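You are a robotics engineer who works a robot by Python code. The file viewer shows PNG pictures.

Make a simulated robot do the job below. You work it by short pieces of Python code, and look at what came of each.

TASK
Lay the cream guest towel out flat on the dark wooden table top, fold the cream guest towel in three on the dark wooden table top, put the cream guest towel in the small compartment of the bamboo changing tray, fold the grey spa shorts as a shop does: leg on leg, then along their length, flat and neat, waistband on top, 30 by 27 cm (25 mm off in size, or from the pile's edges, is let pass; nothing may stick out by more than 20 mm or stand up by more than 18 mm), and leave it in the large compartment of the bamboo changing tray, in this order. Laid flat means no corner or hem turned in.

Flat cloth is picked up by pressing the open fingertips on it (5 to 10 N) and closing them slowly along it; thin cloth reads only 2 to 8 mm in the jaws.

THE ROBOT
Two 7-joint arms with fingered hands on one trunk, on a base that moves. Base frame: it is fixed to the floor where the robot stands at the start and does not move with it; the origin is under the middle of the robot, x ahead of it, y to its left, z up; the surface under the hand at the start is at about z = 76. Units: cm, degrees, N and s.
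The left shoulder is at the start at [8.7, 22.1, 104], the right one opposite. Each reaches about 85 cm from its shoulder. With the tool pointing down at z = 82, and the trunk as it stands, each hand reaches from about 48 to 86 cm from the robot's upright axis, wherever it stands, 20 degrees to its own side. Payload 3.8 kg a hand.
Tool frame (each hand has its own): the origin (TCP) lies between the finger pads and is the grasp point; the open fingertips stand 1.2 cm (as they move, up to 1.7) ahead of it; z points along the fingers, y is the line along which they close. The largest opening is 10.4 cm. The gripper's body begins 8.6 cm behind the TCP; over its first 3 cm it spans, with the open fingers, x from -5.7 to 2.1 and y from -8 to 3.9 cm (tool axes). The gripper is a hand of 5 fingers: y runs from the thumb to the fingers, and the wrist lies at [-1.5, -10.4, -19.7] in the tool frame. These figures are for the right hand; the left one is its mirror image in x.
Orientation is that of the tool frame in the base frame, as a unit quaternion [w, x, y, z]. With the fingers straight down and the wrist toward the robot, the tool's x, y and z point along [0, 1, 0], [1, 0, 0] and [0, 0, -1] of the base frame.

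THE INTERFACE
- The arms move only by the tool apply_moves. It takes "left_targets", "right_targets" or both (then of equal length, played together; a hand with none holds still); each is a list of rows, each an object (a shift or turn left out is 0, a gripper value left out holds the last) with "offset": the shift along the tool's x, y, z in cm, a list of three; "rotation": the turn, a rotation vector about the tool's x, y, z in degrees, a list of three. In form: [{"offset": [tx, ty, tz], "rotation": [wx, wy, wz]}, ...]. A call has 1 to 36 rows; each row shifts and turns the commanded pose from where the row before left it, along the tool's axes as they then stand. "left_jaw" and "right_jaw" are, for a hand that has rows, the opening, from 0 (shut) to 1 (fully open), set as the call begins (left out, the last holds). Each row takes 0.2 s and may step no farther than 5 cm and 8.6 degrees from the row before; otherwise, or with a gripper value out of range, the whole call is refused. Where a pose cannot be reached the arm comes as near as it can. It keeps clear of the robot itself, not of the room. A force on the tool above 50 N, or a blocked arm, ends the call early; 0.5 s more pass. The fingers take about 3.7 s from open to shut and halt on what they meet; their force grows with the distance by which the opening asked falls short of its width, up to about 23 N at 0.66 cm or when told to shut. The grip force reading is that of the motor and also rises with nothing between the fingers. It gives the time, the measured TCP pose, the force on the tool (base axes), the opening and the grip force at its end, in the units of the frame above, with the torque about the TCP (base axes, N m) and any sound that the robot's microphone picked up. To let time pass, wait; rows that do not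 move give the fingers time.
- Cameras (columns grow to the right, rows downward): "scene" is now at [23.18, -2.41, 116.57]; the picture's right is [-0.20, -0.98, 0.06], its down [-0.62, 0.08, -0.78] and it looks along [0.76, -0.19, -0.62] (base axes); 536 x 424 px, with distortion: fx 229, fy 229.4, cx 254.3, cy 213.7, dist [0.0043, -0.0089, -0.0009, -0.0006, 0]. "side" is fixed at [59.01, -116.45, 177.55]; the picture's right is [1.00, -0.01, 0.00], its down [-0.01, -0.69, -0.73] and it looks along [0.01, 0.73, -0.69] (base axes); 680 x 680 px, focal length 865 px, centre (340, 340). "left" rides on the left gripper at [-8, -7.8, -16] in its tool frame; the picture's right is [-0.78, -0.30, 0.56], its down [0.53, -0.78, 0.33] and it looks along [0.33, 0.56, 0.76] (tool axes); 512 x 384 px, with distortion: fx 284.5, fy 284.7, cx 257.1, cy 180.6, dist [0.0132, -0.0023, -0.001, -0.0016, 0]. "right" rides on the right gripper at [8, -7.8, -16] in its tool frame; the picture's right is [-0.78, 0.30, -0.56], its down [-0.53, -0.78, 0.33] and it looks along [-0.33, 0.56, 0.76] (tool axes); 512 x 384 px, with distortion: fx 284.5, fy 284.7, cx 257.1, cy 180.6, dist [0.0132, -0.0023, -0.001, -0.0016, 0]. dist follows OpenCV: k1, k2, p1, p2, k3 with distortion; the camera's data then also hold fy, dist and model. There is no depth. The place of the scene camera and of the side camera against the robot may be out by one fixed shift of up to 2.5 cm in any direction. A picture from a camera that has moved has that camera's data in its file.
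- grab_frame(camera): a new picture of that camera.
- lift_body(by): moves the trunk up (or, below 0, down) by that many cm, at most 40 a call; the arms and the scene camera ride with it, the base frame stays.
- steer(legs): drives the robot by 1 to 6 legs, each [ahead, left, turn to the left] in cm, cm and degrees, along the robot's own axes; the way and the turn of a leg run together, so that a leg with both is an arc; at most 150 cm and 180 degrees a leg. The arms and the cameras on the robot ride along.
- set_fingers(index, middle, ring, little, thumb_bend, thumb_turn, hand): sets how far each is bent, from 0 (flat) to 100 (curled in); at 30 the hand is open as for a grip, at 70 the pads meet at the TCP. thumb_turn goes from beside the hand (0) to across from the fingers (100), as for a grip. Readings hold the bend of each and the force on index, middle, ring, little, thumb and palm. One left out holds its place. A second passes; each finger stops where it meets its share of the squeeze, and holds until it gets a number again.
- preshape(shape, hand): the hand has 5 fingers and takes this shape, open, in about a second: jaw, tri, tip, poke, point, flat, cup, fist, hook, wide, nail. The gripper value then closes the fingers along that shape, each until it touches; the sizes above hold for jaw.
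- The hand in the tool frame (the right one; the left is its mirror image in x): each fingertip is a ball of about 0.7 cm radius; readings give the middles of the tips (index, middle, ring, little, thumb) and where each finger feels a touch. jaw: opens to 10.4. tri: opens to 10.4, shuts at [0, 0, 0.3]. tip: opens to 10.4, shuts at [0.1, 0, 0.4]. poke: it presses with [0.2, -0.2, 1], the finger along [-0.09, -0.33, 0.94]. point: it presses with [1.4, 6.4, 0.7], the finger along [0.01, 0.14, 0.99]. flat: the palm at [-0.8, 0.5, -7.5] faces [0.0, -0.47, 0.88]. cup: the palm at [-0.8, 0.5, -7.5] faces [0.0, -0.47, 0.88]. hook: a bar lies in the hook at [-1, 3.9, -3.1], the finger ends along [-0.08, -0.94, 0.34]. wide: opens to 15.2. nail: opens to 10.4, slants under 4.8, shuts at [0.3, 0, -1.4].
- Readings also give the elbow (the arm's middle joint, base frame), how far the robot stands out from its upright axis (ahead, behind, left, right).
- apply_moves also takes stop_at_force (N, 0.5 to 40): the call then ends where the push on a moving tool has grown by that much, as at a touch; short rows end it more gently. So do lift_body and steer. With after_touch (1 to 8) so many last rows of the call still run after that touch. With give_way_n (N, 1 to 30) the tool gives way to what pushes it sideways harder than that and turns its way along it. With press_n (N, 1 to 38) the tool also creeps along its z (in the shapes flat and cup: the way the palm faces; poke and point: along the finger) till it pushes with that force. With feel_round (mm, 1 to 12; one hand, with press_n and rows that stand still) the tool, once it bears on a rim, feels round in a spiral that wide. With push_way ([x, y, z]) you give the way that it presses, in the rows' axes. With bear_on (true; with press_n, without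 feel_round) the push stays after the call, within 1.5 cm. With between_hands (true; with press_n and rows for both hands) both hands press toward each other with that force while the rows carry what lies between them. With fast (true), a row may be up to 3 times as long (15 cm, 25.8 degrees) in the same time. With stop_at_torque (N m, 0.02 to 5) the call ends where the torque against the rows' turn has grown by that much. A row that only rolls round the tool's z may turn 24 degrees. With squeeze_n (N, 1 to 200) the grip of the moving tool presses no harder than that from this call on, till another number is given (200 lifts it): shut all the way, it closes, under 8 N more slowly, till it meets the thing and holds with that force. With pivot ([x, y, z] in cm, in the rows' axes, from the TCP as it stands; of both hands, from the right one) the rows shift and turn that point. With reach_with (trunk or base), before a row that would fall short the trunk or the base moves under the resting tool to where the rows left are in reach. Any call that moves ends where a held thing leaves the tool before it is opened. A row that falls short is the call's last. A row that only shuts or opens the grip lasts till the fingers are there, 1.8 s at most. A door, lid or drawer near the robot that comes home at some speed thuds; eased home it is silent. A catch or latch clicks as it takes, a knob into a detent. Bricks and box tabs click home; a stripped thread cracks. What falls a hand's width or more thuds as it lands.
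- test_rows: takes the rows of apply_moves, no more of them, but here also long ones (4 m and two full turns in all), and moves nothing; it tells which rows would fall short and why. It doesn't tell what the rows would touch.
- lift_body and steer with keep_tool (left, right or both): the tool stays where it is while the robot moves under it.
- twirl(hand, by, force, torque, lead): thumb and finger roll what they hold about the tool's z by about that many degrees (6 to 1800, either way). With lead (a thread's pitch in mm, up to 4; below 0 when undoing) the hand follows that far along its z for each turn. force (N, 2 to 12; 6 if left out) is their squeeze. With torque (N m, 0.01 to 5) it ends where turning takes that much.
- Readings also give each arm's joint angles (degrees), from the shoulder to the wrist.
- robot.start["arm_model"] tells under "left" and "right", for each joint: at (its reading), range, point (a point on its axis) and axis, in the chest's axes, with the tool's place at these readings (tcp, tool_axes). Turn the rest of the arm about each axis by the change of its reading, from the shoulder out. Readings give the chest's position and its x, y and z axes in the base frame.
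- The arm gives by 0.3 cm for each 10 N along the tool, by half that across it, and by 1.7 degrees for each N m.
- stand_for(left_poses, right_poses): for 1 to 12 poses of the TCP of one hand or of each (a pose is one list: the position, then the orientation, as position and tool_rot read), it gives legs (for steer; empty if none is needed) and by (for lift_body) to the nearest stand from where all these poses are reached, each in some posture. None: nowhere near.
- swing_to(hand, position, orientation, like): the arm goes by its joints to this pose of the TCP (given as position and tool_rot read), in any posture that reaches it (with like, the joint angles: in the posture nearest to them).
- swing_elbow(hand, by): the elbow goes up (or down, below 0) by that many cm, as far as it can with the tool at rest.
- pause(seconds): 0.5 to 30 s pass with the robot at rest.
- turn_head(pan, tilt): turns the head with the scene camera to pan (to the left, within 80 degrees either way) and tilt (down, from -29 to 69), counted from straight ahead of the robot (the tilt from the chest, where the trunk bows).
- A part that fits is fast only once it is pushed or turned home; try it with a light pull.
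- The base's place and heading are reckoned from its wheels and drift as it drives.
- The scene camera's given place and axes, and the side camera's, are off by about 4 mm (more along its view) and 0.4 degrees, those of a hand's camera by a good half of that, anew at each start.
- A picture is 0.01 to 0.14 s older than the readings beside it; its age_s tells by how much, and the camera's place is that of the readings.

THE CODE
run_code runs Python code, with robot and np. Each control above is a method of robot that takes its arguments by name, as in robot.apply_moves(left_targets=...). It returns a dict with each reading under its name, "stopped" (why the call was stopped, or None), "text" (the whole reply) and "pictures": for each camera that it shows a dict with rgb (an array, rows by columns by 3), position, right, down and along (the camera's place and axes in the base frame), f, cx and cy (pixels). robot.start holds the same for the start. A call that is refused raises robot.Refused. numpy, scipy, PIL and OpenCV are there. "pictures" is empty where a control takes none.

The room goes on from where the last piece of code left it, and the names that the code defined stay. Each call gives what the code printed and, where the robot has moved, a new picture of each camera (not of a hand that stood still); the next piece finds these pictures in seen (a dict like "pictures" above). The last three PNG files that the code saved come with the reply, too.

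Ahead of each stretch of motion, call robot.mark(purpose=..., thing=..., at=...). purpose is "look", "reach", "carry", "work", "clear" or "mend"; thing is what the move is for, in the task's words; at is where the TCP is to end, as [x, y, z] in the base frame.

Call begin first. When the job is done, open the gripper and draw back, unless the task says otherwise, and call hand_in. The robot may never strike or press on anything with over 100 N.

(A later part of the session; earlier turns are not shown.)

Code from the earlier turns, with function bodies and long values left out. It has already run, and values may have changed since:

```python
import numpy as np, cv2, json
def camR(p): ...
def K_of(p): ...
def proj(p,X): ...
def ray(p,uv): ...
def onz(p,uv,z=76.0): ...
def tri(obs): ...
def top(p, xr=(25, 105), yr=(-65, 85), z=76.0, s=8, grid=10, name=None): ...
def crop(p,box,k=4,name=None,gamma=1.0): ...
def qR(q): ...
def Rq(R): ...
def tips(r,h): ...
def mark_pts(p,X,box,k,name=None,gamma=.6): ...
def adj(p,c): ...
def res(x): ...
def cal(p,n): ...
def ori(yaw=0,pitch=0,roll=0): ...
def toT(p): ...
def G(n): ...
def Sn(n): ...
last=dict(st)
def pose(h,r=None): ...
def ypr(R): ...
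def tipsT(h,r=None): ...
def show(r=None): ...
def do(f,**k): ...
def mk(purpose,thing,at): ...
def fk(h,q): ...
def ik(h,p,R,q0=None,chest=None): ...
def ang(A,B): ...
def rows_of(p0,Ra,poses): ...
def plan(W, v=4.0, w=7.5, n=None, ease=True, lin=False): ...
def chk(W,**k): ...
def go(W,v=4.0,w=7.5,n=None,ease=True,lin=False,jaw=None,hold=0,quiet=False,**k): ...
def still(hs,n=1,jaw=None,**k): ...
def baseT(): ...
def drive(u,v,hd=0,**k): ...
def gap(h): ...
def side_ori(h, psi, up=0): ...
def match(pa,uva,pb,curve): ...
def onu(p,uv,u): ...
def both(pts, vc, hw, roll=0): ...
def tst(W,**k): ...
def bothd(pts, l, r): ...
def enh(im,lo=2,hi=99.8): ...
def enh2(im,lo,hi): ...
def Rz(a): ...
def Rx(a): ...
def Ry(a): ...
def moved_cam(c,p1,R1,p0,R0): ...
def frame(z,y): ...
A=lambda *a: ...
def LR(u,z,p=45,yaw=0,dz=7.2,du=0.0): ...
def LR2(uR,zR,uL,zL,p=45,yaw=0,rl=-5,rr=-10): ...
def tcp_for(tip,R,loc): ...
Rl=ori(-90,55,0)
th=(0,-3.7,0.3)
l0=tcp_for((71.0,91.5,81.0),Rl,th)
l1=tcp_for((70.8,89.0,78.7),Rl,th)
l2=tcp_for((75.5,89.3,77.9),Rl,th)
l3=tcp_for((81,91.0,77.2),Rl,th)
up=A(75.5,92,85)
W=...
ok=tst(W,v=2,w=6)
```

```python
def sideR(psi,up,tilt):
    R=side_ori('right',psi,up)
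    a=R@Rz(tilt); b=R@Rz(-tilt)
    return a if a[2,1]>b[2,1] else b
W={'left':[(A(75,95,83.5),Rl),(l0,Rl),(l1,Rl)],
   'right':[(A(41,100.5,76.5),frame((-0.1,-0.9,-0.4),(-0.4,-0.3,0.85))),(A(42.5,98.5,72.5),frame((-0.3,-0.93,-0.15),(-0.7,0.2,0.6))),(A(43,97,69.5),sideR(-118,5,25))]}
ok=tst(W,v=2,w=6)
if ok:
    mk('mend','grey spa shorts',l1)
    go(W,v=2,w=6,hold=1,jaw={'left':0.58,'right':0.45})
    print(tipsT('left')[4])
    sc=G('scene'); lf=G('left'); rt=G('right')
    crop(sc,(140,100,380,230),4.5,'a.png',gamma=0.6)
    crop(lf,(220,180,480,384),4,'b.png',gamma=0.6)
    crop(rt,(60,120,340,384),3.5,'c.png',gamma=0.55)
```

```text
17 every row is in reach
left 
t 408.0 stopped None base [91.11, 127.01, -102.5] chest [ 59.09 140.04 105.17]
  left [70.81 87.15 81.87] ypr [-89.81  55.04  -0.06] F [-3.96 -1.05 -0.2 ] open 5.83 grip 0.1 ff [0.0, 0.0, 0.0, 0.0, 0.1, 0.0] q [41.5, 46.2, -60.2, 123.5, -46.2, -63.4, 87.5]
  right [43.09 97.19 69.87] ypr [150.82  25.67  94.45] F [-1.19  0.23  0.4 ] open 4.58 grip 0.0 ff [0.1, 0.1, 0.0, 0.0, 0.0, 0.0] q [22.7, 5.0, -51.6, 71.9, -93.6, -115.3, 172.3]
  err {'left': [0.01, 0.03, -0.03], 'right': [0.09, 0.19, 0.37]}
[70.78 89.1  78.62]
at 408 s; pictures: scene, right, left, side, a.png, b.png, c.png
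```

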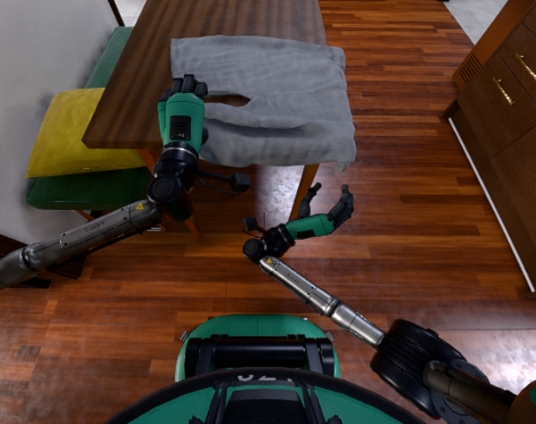

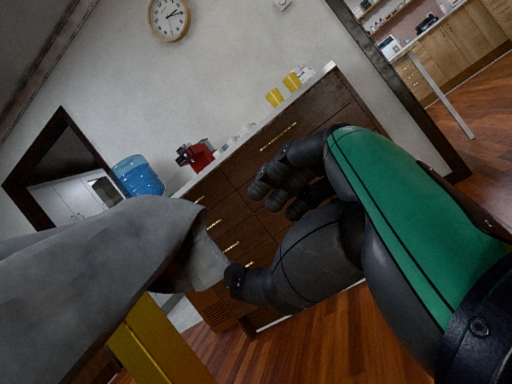

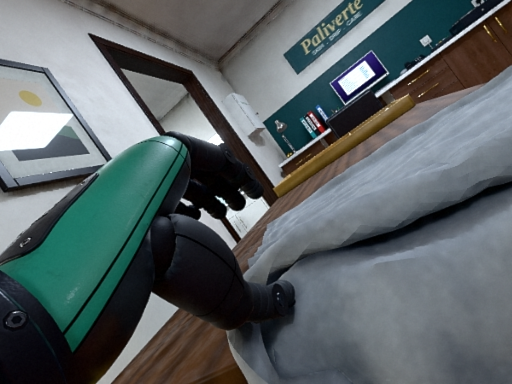

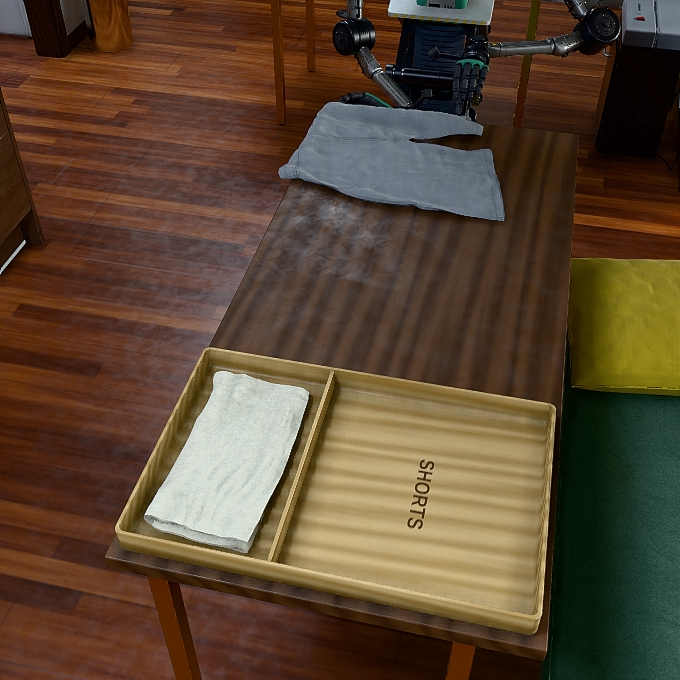

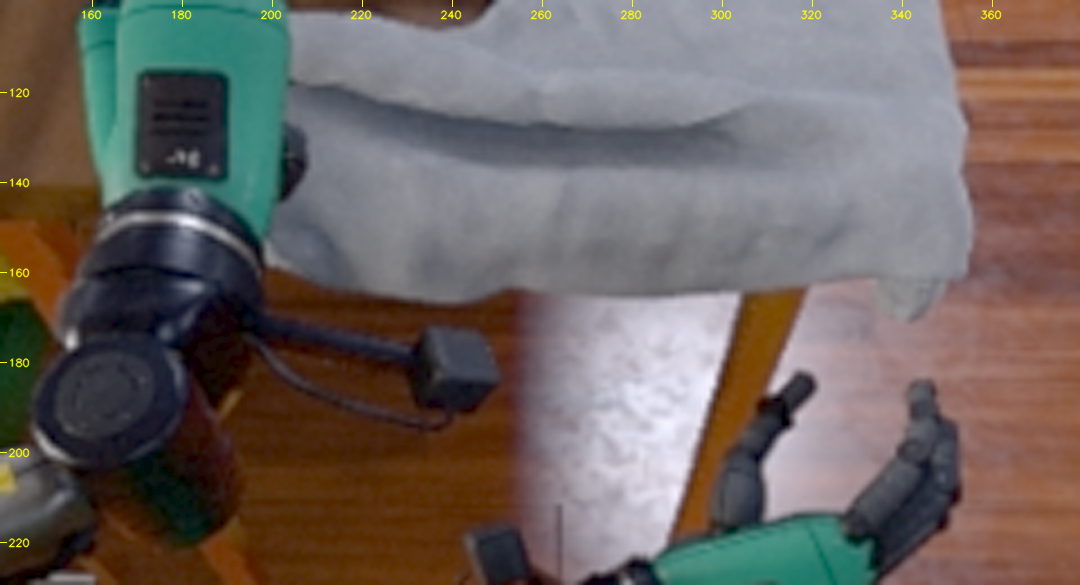

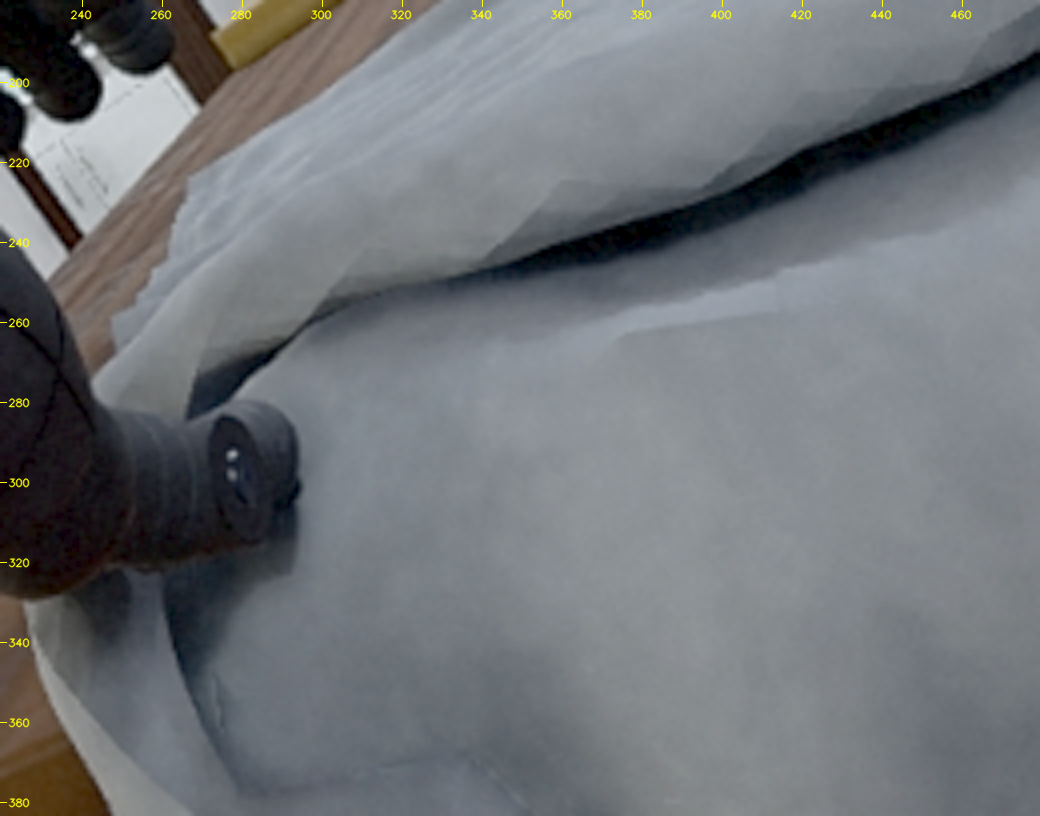

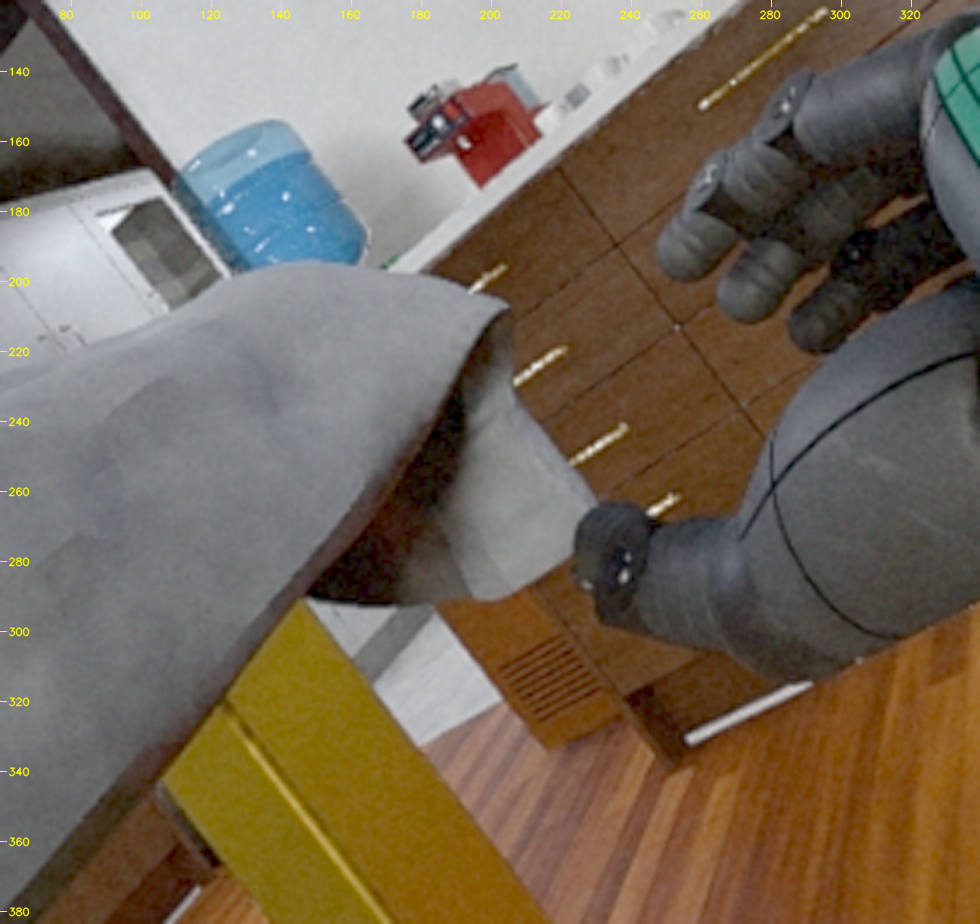

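```python
for uv in [(317,166),(313,177)]: print('leg outer',match(sc,uv,rt,[(120,260),(145,292),(216,384),(280,467)]))
for uv in [(304,167),(300,180)]: print('leg inner',match(sc,uv,rt,[(100,290),(123,320),(170,384),(230,466)]))
print('A',tri([(sc,(342,171)),(rt,(231,266))]),'bulge',tri([(sc,(334,164)),(rt,(198,291))]),'cone',tri([(sc,(354,160)),(rt,(204,208))]))
W={'left':[(l2,Rl),(l3,Rl),(l3+A(1,6,0.5),Rl)]}
mk('mend','grey spa shorts',l3)
go(W,v=1.4,w=6,hold=2)
sc=G('scene'); lf=G('left')
crop(sc,(120,90,300,200),6,'a.png',gamma=0.6)
crop(lf,(250,130,512,384),3.8,'b.png',gamma=0.6)
```

```text
leg outer (array([41.97, 84.45, 61.17]), array([209.93, 376.14]))
leg outer (array([41.84, 84.35, 55.66]), array([247.2 , 424.46]))
leg inner (array([46.01, 85.72, 62.25]), array([187.49, 407.9 ]))
leg inner (array([46.49, 86.67, 57.56]), array([230., 466.]))
A (array([38.02, 90.64, 67.47]), [array([-0.5, -0.8]), array([ 2.3, -0.8])]) bulge (array([40.  , 88.18, 67.56]), [array([-1.6, -2. ]), array([ 6.9, -3. ])]) cone (array([37.53, 91.87, 73.24]), [array([-0.7, -1. ]), array([ 2.9, -0.9])])
t 411.3 stopped None base [91.11, 127.01, -102.5] chest [ 59.08 140.06 105.22]
  left [82.06 95.04 80.92] ypr [-89.92  55.2   -0.11] F [-4.04 -1.17 -0.6 ] open 5.83 grip 0.1 ff [0.0, 0.0, 0.0, 0.1, 0.1, 0.0] q [26.3, 77.3, -56.1, 137.2, -55.6, -63.5, 111.7]
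  right [43.1  97.16 69.87] ypr [150.74  25.75  94.44] F [-1.12 -0.06  0.  ] open 4.58 grip 0.0 ff [0.0, 0.1, 0.1, 0.0, 0.0, 0.1] q [22.7, 4.9, -51.5, 71.6, -93.6, -115.2, 172.5]
  err {'left': [0.06, -0.08, 0.02]}
at 411 s; pictures: scene, left, side, a.png, b.png
```

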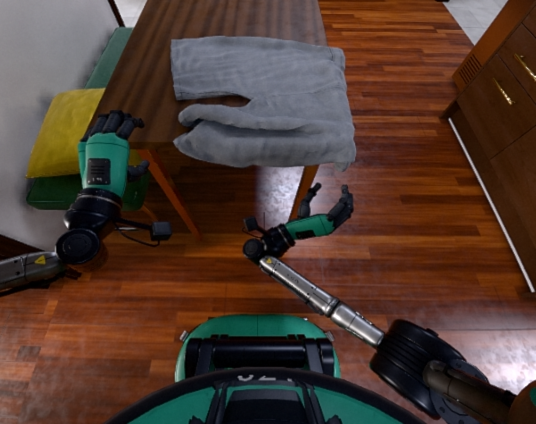

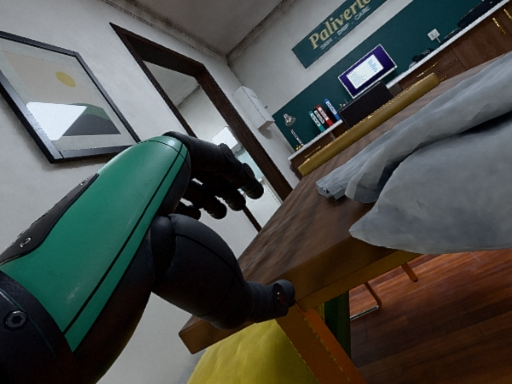

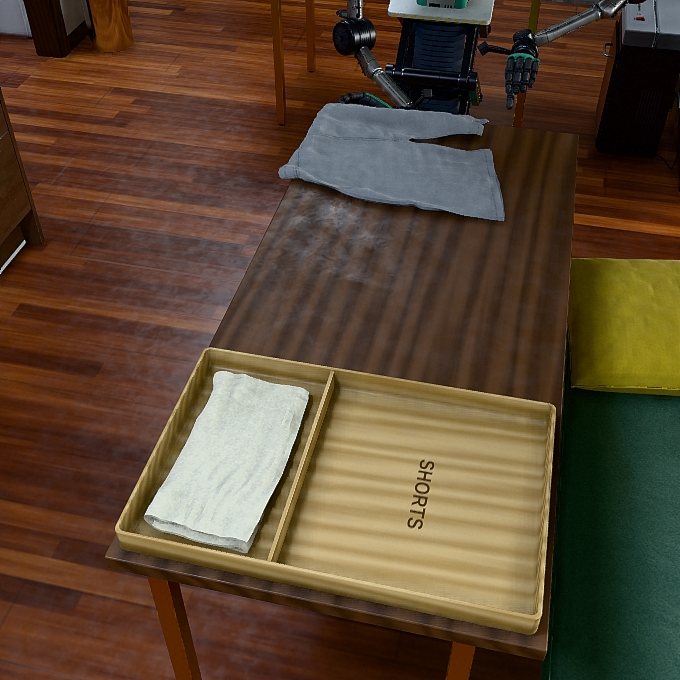

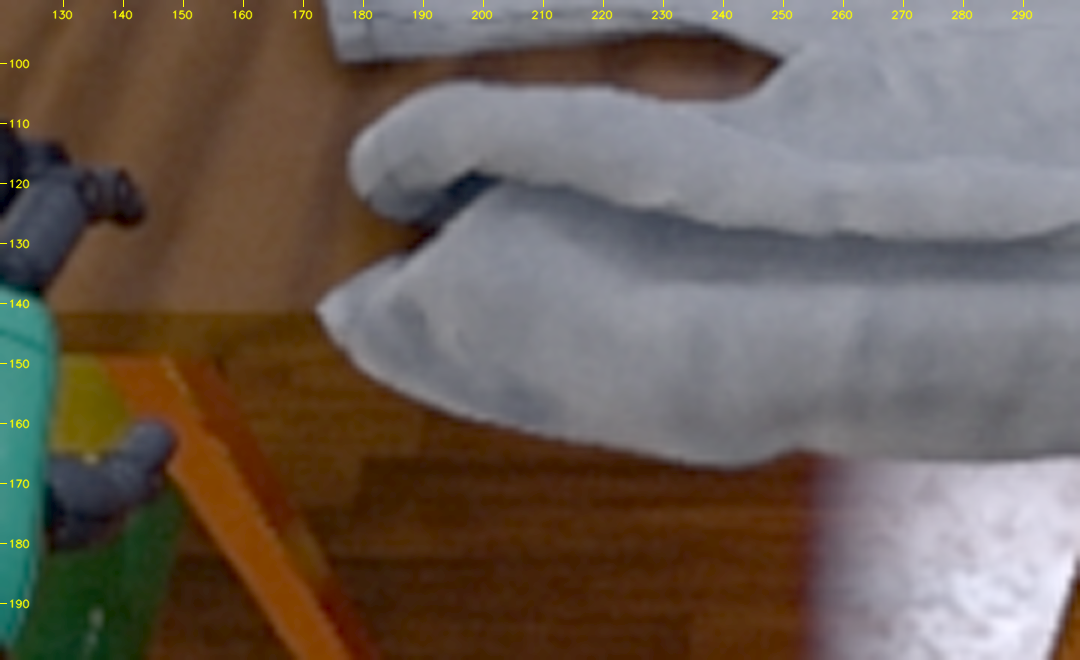

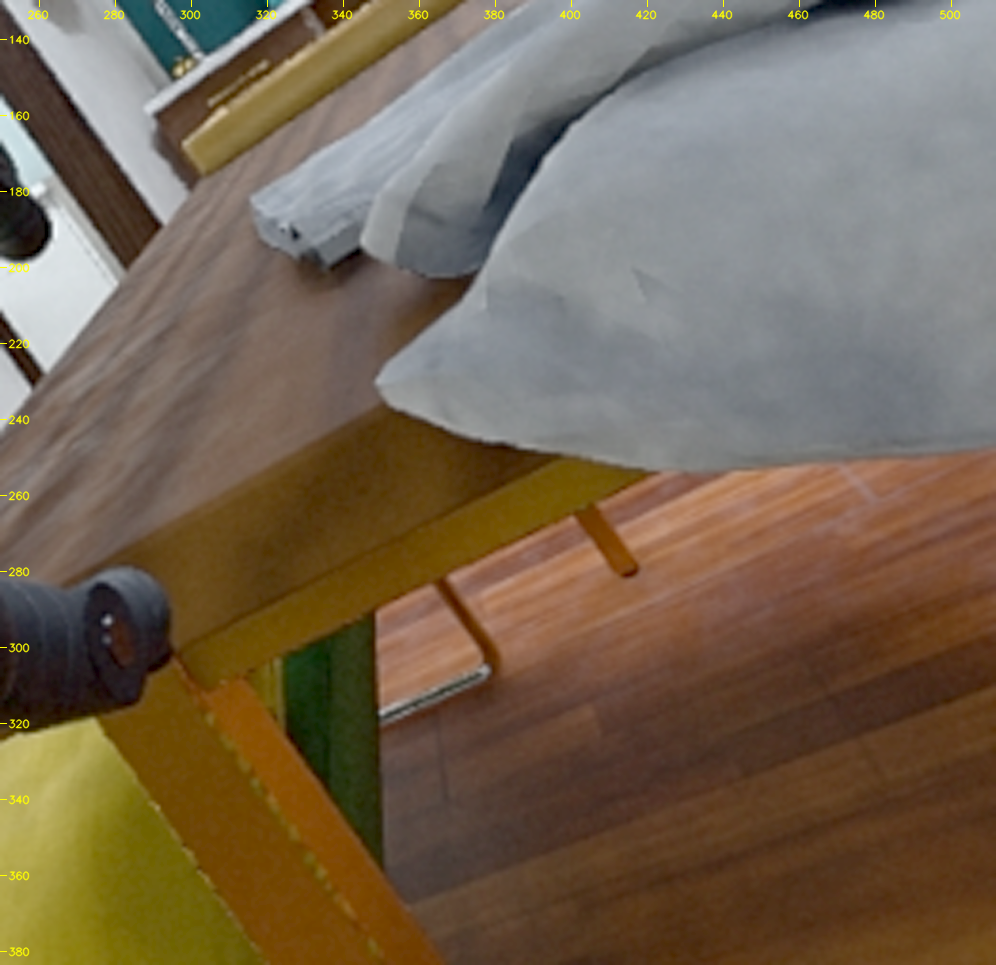

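```python
print('tip',tri([(sc,(172.5,141)),(lf,(348,231))]))
ce=[(348,231),(355,236),(372,244),(400,250),(430,253),(470,251),(512,247)]
for uv in [(180,151),(190,156),(200,160),(215,163)]: print('side',match(sc,uv,lf,ce))
ch=[(348,231),(360,218),(374,205),(385,185),(400,163),(420,148)]
for uv in [(180,135),(189,131),(197,123)]: print('hem',match(sc,uv,lf,ch))
print('edge',onz(sc,(140,141.5),76.05),onz(sc,(160,141.7),76.05))
```

```text
tip (array([77.64, 90.73, 77.05]), [array([-1.1, -0.3]), array([ 3.1, -0.3])])
side (array([76.09, 91.99, 75.31]), array([385.23, 246.83]))
side (array([74.22, 92.17, 73.94]), array([423.07, 252.31]))
side (array([72.14, 92.53, 73.06]), array([464.17, 251.29]))
side (array([69.37, 91.61, 71.33]), array([512., 247.]))
hem (array([75.89, 89.42, 77.41]), array([367.81, 210.75]))
hem (array([73.69, 89.36, 78.51]), array([385.6 , 184.12]))
hem (array([72.19, 87.31, 78.8 ]), array([397.29, 166.98]))
edge [[84.96 90.13 76.05]] [[80.57 90.11 76.05]]
at 411 s; pictures: none, as the robot has not moved
```

```python
Rl=ori(-90,65,0); th7=(0,-4.2,0.3)
t0=tcp_for((76,96,72.5),Rl,th7); t1=tcp_for((72.9,94,71.3),Rl,th7); t2=tcp_for((72.8,89.9,71.6),Rl,th7); t3=tcp_for((72.8,91.2,73.2),Rl,th7)
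print(t0,t1,t2,t3)
Rr=sideR(-88,3,20); gR=A(38.5,88.1,70.6)
W={'left':[(t0,Rl),(t1,Rl),(t2,Rl),(t3,Rl)],
   'right':[(A(40.5,96.5,70),sideR(-100,4,22)),(A(38.6,94,70.3),Rr),(A(38.5,90.5,70.5),Rr),(gR,Rr)]}
ok=tst(W,v=1.5,w=5)
if ok:
    mk('reach','grey spa shorts',t3)
    go(W,v=1.5,w=5,hold=1,jaw={'left':0.68,'right':0.5})
    print(tipsT('left'),tipsT('right'))
    sc=G('scene'); lf=G('left'); rt=G('right')
    crop(sc,(140,100,380,230),4.5,'a.png',gamma=0.6)
    crop(lf,(180,130,440,384),4,'b.png',gamma=0.6)
    crop(rt,(100,120,380,360),3.5,'c.png',gamma=0.5)
```

```text
[76.   94.5  76.43] [72.9  92.5  75.23] [72.8  88.4  75.53] [72.8  89.7  77.13]
14 right hand would fall short: row 3, 4, 5, 6, 7, 8, 9, 10, 11, 12, 13 (row 3: joint 6, 7 at its end (1 is at the shoulder); short by 0.5 cm and 4.0 degrees; another posture of the arm reaches the last pose; with reach_with the robot looks for a place from which the rows are in reach)
left
at 411 s; pictures: scene, side
```

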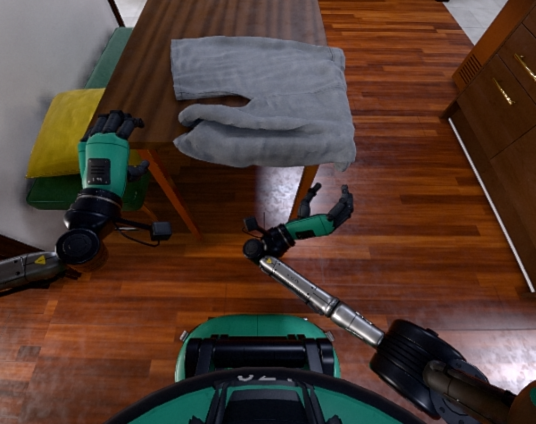

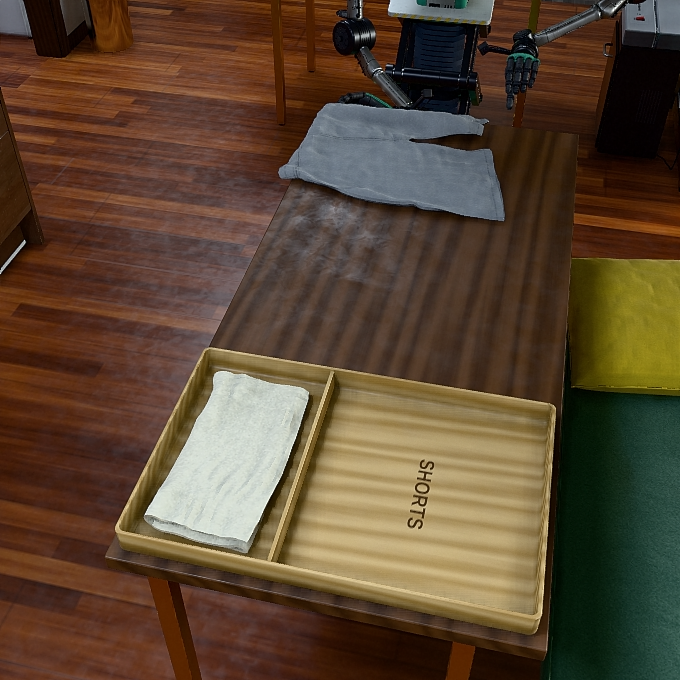

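```python
for tilt,upp in ((28,0),(33,-3),(38,-5)):
    Rr=sideR(-88,upp,tilt); gR=A(38.5,88.1,70.8)
    W={'left':[(t0,Rl),(t1,Rl),(t2,Rl),(t3,Rl)],
       'right':[(A(40.5,96.5,70),sideR(-100,upp,tilt)),(A(38.6,94,70.4),Rr),(A(38.5,90.5,70.6),Rr),(gR,Rr)]}
    ok=tst(W,v=1.5,w=5)
    if ok: break
print(tilt)
if ok:
    mk('reach','grey spa shorts',t3)
    go(W,v=1.5,w=5,hold=1,jaw={'left':0.68,'right':0.52})
    print(tipsT('left'),tipsT('right'))
    sc=G('scene'); lf=G('left'); rt=G('right')
    crop(sc,(140,100,380,230),4.5,'a.png',gamma=0.6)
    crop(lf,(180,130,440,384),4,'b.png',gamma=0.6)
    crop(rt,(100,120,380,360),3.5,'c.png',gamma=0.5)
```

```text
14 right hand would fall short: row 7, 8, 9, 11, 13 (row 7: joint 7 at its end (1 is at the shoulder); short by 0.6 cm and 3.0 degrees; another posture of the arm reaches the last pose; with reach_with the robot looks for a place from which the rows are in reach)
left 
14 right hand would fall short: row 11 (row 11: joint 7 at its end (1 is at the shoulder); short by 1.3 cm and 0.0 degrees; another posture of the arm reaches the last pose; with reach_with the robot looks for a place from which the rows are in reach)
left 
14 every row is in reach
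left 
38
t 414.5 stopped None base [91.11, 127.01, -102.5] chest [ 59.06 140.05 105.18]
  left [72.75 89.76 77.13] ypr [-90.14  64.66   0.07] F [-4.6  -1.41 -0.6 ] open 7.02 grip 0.0 ff [0.0, 0.1, 0.0, 0.1, 0.0, 0.0] q [31.2, 47.3, -61.7, 116.3, -72.8, -62.8, 106.5]
  right [38.53 88.11 70.87] ypr [-174.06   37.89   83.73] F [-0.89  0.3   0.4 ] open 5.28 grip 0.2 ff [0.0, 0.0, 0.0, 0.0, 0.0, 0.0] q [21.4, 29.4, -49.3, 89.3, -88.0, -79.6, 168.5]
  err {'left': [-0.05, 0.07, -0.0], 'right': [0.03, 0.01, 0.07]}
[[72.2  87.6  80.84]
 [73.85 87.59 80.78]
 [75.4  87.87 81.04]
 [77.08 88.97 81.72]
 [72.82 91.3  73.04]] [[36.24 87.4  73.37]
 [35.13 87.45 72.07]
 [34.04 87.95 70.9 ]
 [32.98 89.25 69.91]
 [41.24 88.06 68.69]]
at 415 s; pictures: scene, right, left, side, a.png, b.png, c.png
```

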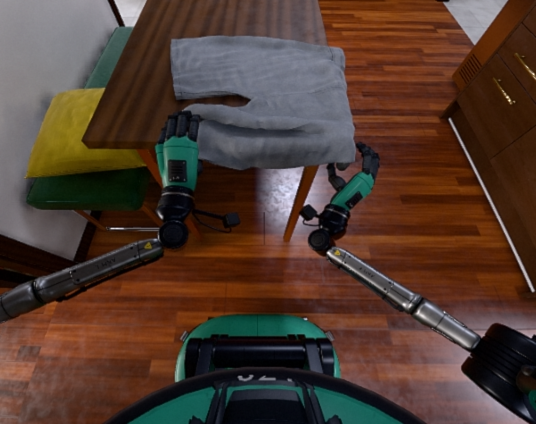

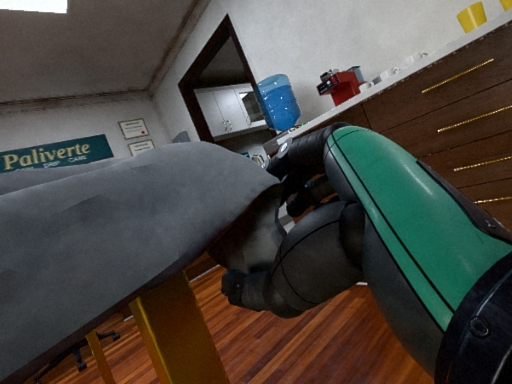

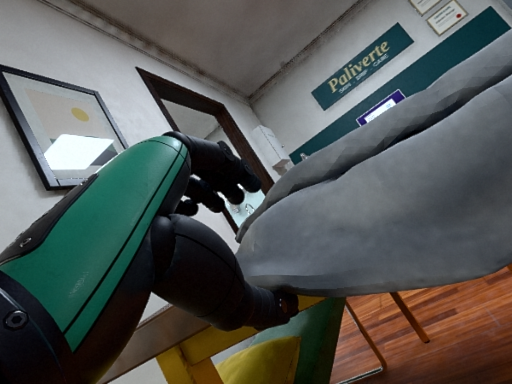

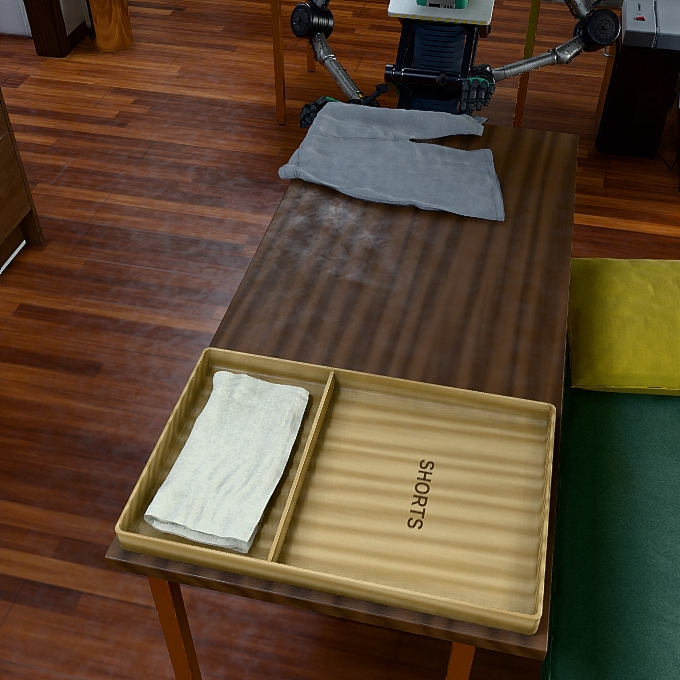

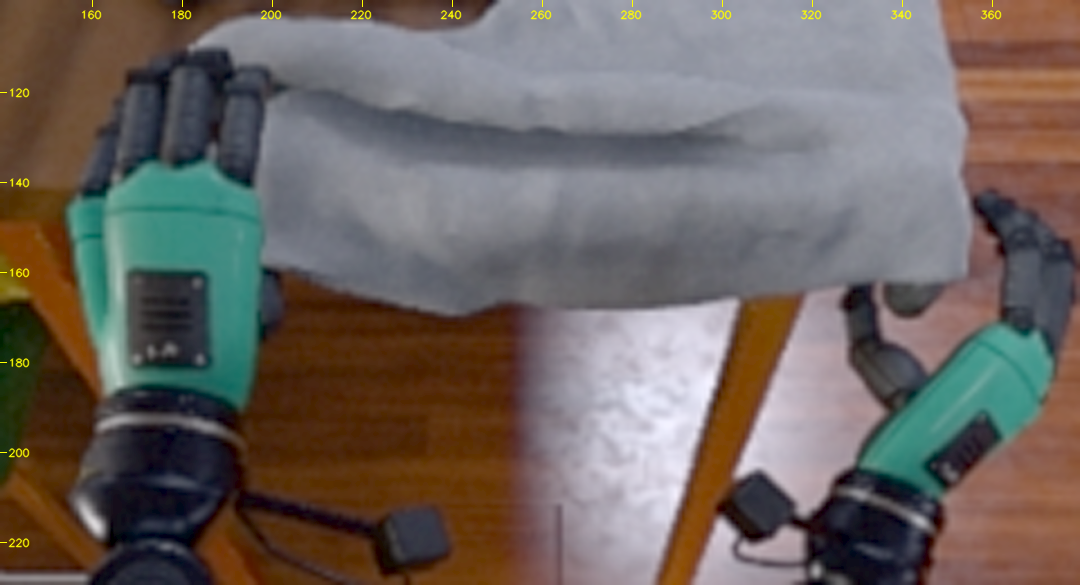

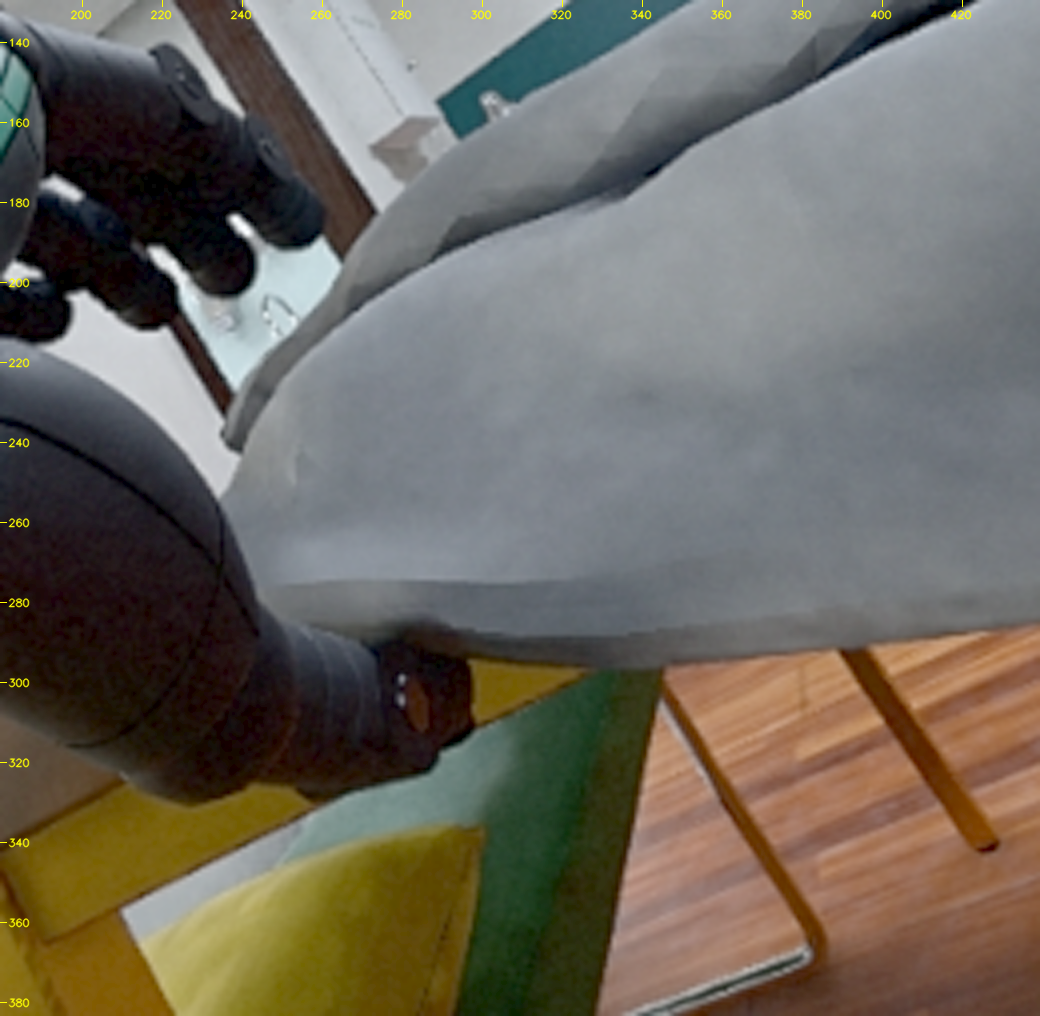

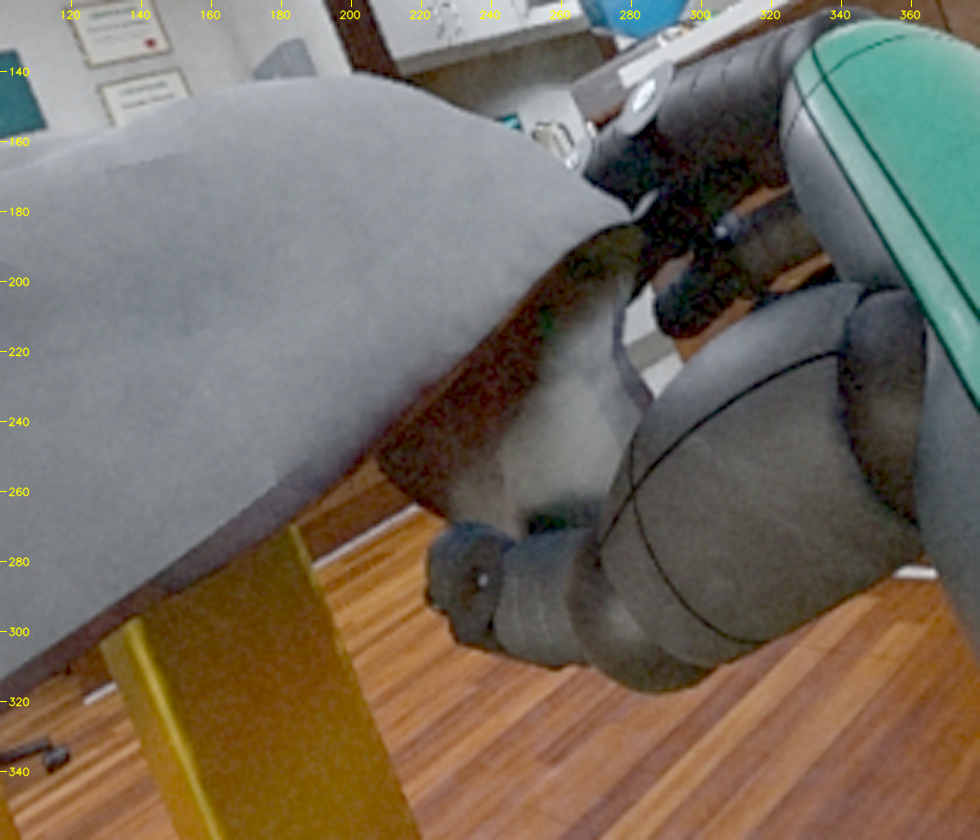

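```python
pl=pose('left')[0]; pr=pose('right')[0]
W={'left':[(A(72.8,91.2,76.9),Rl)],'right':[(A(38.2,88.1,70.8),Rr)]}
mk('reach','grey spa shorts',[72.8,91.2,76.9])
go(W,n=10,ease=False,hold=4,jaw={'left':0.0,'right':0.0})
print(gap('left'),gap('right'))
sc=G('scene'); lf=G('left'); rt=G('right')
crop(lf,(180,130,440,384),4,'b.png',gamma=0.6)
crop(rt,(100,120,380,360),3.5,'c.png',gamma=0.5)
```

```text
t 417.8 stopped None base [91.11, 127.02, -102.5] chest [ 59.07 140.09 105.21]
  left [72.83 91.27 76.95] ypr [-89.76  65.02  -0.13] F [-4.53  0.87  0.8 ] open 0.0 grip 23.4 ff [0.0, 0.1, 0.0, 0.0, 0.1, 0.1] q [30.3, 48.7, -63.3, 117.9, -74.1, -64.9, 107.1]
  right [38.11 88.05 70.75] ypr [-174.06   37.89   83.73] F [-1.04  0.06  0.5 ] open 0.0 grip 23.1 ff [0.0, 0.0, 0.1, 0.0, 0.0, 0.0] q [21.3, 29.7, -49.1, 89.0, -87.9, -79.4, 169.1]
  err {'left': [0.03, 0.07, 0.05], 'right': [-0.09, -0.05, -0.05]}
[1.53 1.48 1.19] [1.2  0.85 0.66]
at 418 s; pictures: scene, right, left, side, b.png, c.png
```

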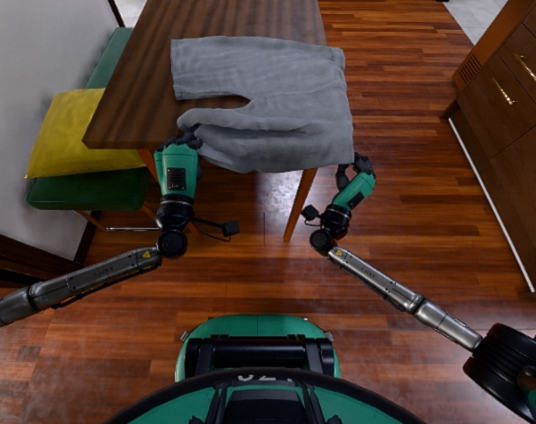

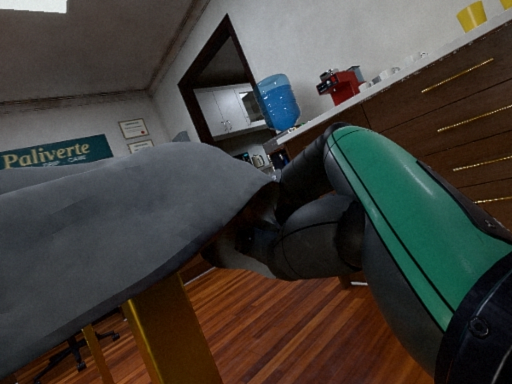

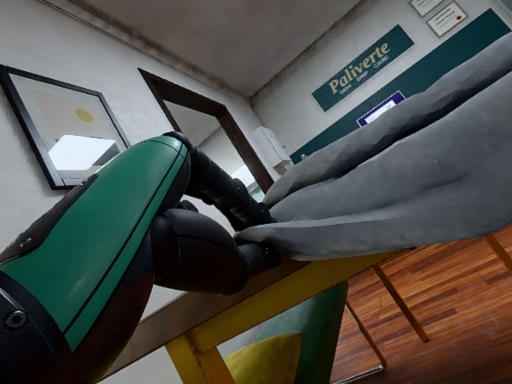

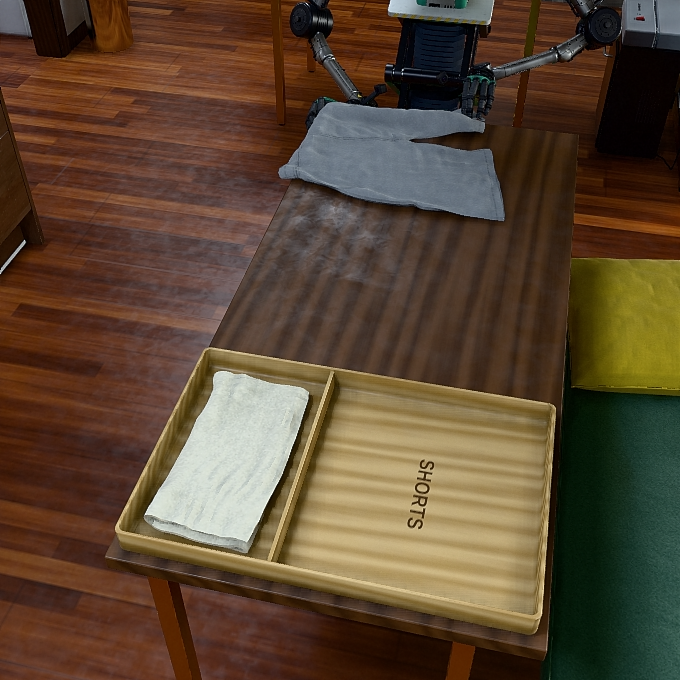

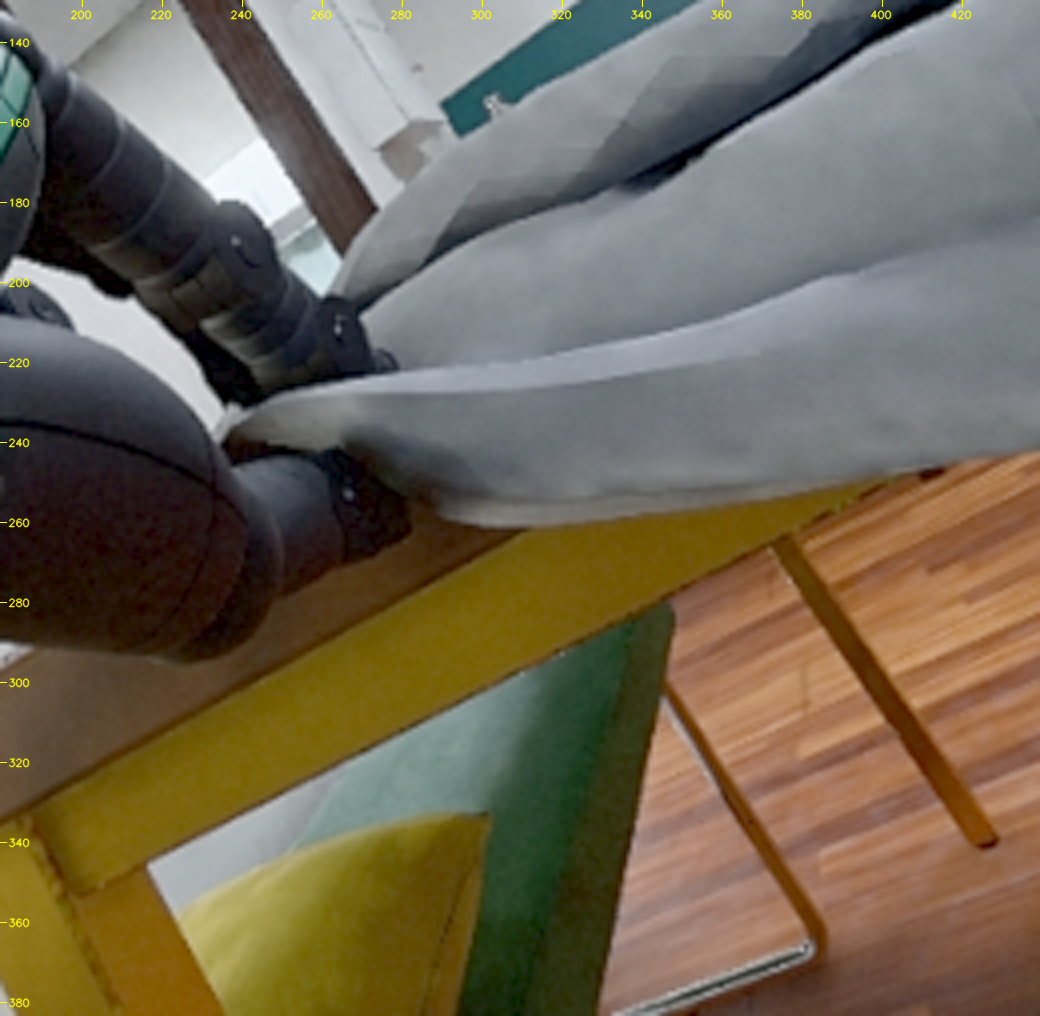

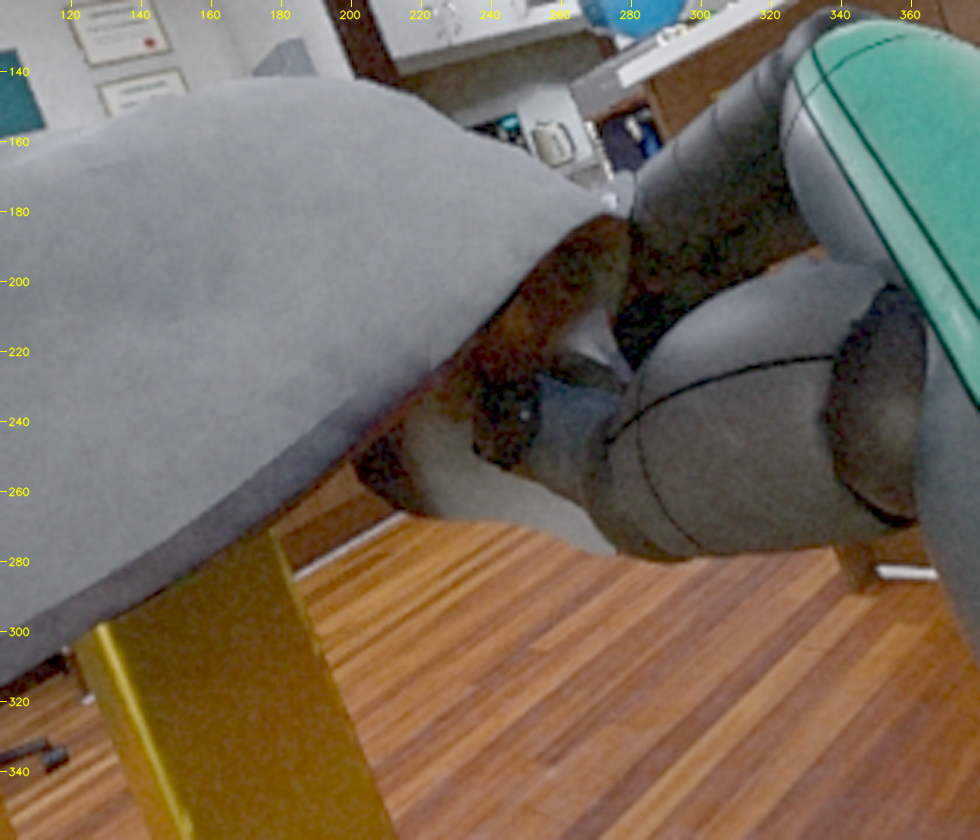

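```python
crop(sc,(160,25,370,135),5,'a.png',gamma=0.8)
top(sc,(25,95),(40,100),77.0,12,5,'b.png')
for nm,uv in [('HB',(170.5,39.5)),('inner',(175.5,99.5)),('crotch',(250,99.5)),('B',(344,48))]: print(nm,np.round(onz(sc,uv,77.0),1))
```

```text
HB [[84.8 52.  77. ]]
inner [[79.  77.7 77. ]]
crotch [[61.1 77.3 77. ]]
B [[35.1 55.3 77. ]]
at 418 s; pictures: a.png, b.png
```

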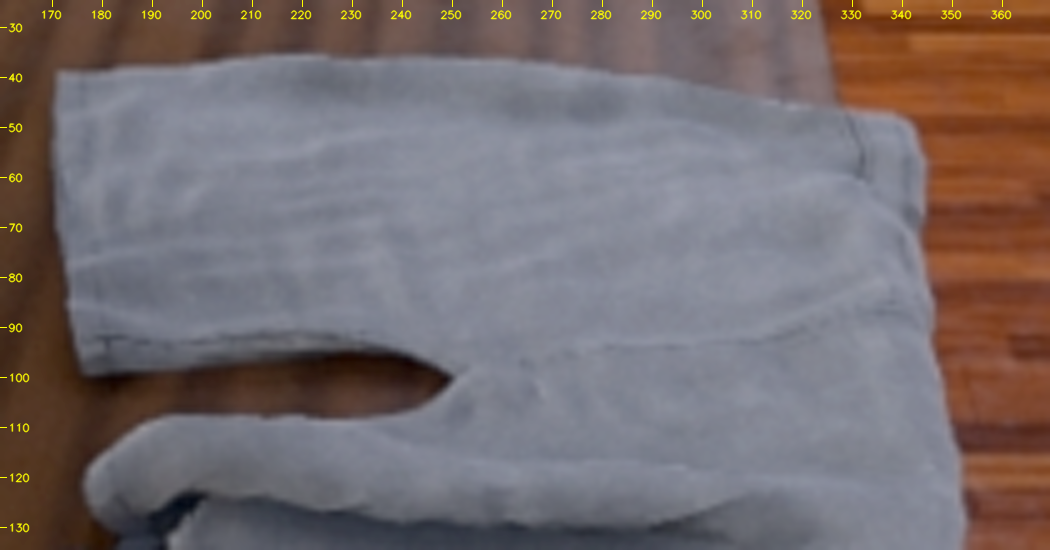

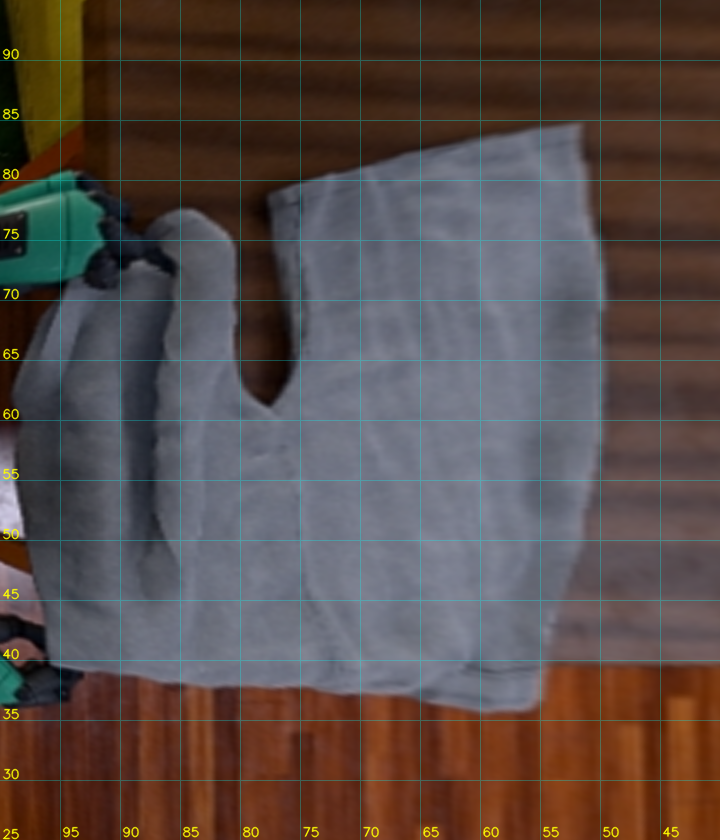

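```python
C0=A(33.9,72.1,0); e_=A(0.98,0.2,0); m_=A(-0.2,0.98,0)
def GP(s,w,h): return C0+s*e_+w*m_+A(0,0,76.5+h)
yw=-78.5
W={'left':[(GP(41.5,15,5),ori(-86,55,0)),(GP(42,14,15),ori(-82,42,0)),(GP(42,7,22.5),ori(yw,25,0)),(GP(42,0,23.5),ori(yw,10,0)),(GP(42,-5,20.5),ori(yw,0,0))],
   'right':[(A(35.8,88.5,73.5),sideR(-85,-15,55)),(GP(2.5,12.5,4),ori(-82,50,8)),(GP(2.5,7.5,11),ori(yw,28,0)),(GP(2.5,1.5,13.5),ori(yw,10,0)),(GP(2.5,-3,13),ori(yw,0,0))]}
for i in range(5): print(np.round(W['left'][i][0],1),np.round(W['right'][i][0],1),round(np.linalg.norm(W['left'][i][0]-W['right'][i][0]),1))
ok=tst(W,v=2.2,w=6)
if ok:
    mk('work','grey spa shorts',W['left'][-1][0])
    go(W,v=2.2,w=6,hold=2)
    print(gap('left'),gap('right'))
    sc=G('scene'); sd=G('side')
    crop(sc,(130,0,380,160),4.2,'a.png',gamma=0.65)
    crop(sd,(260,0,540,240),3.8,'b.png',gamma=0.7)
```

```text
[71.6 95.1 81.5] [35.8 88.5 73.5] 37.2
[72.3 94.2 91.5] [33.8 84.8 80.5] 41.0
[73.7 87.4 99. ] [34.8 79.9 87.5] 41.2
[ 75.1  80.5 100. ] [36.1 74.1 90. ] 40.8
[76.1 75.6 97. ] [37.  69.7 89.5] 40.3
24 left hand would fall short: row 10, 11, 12 (row 10: joint 4 at its end (1 is at the shoulder); short by 0.7 cm and 1.0 degrees; another posture of the arm reaches the last pose; with reach_with the robot looks for a place from which the rows are in reach)
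left
at 418 s; pictures: scene, side
```

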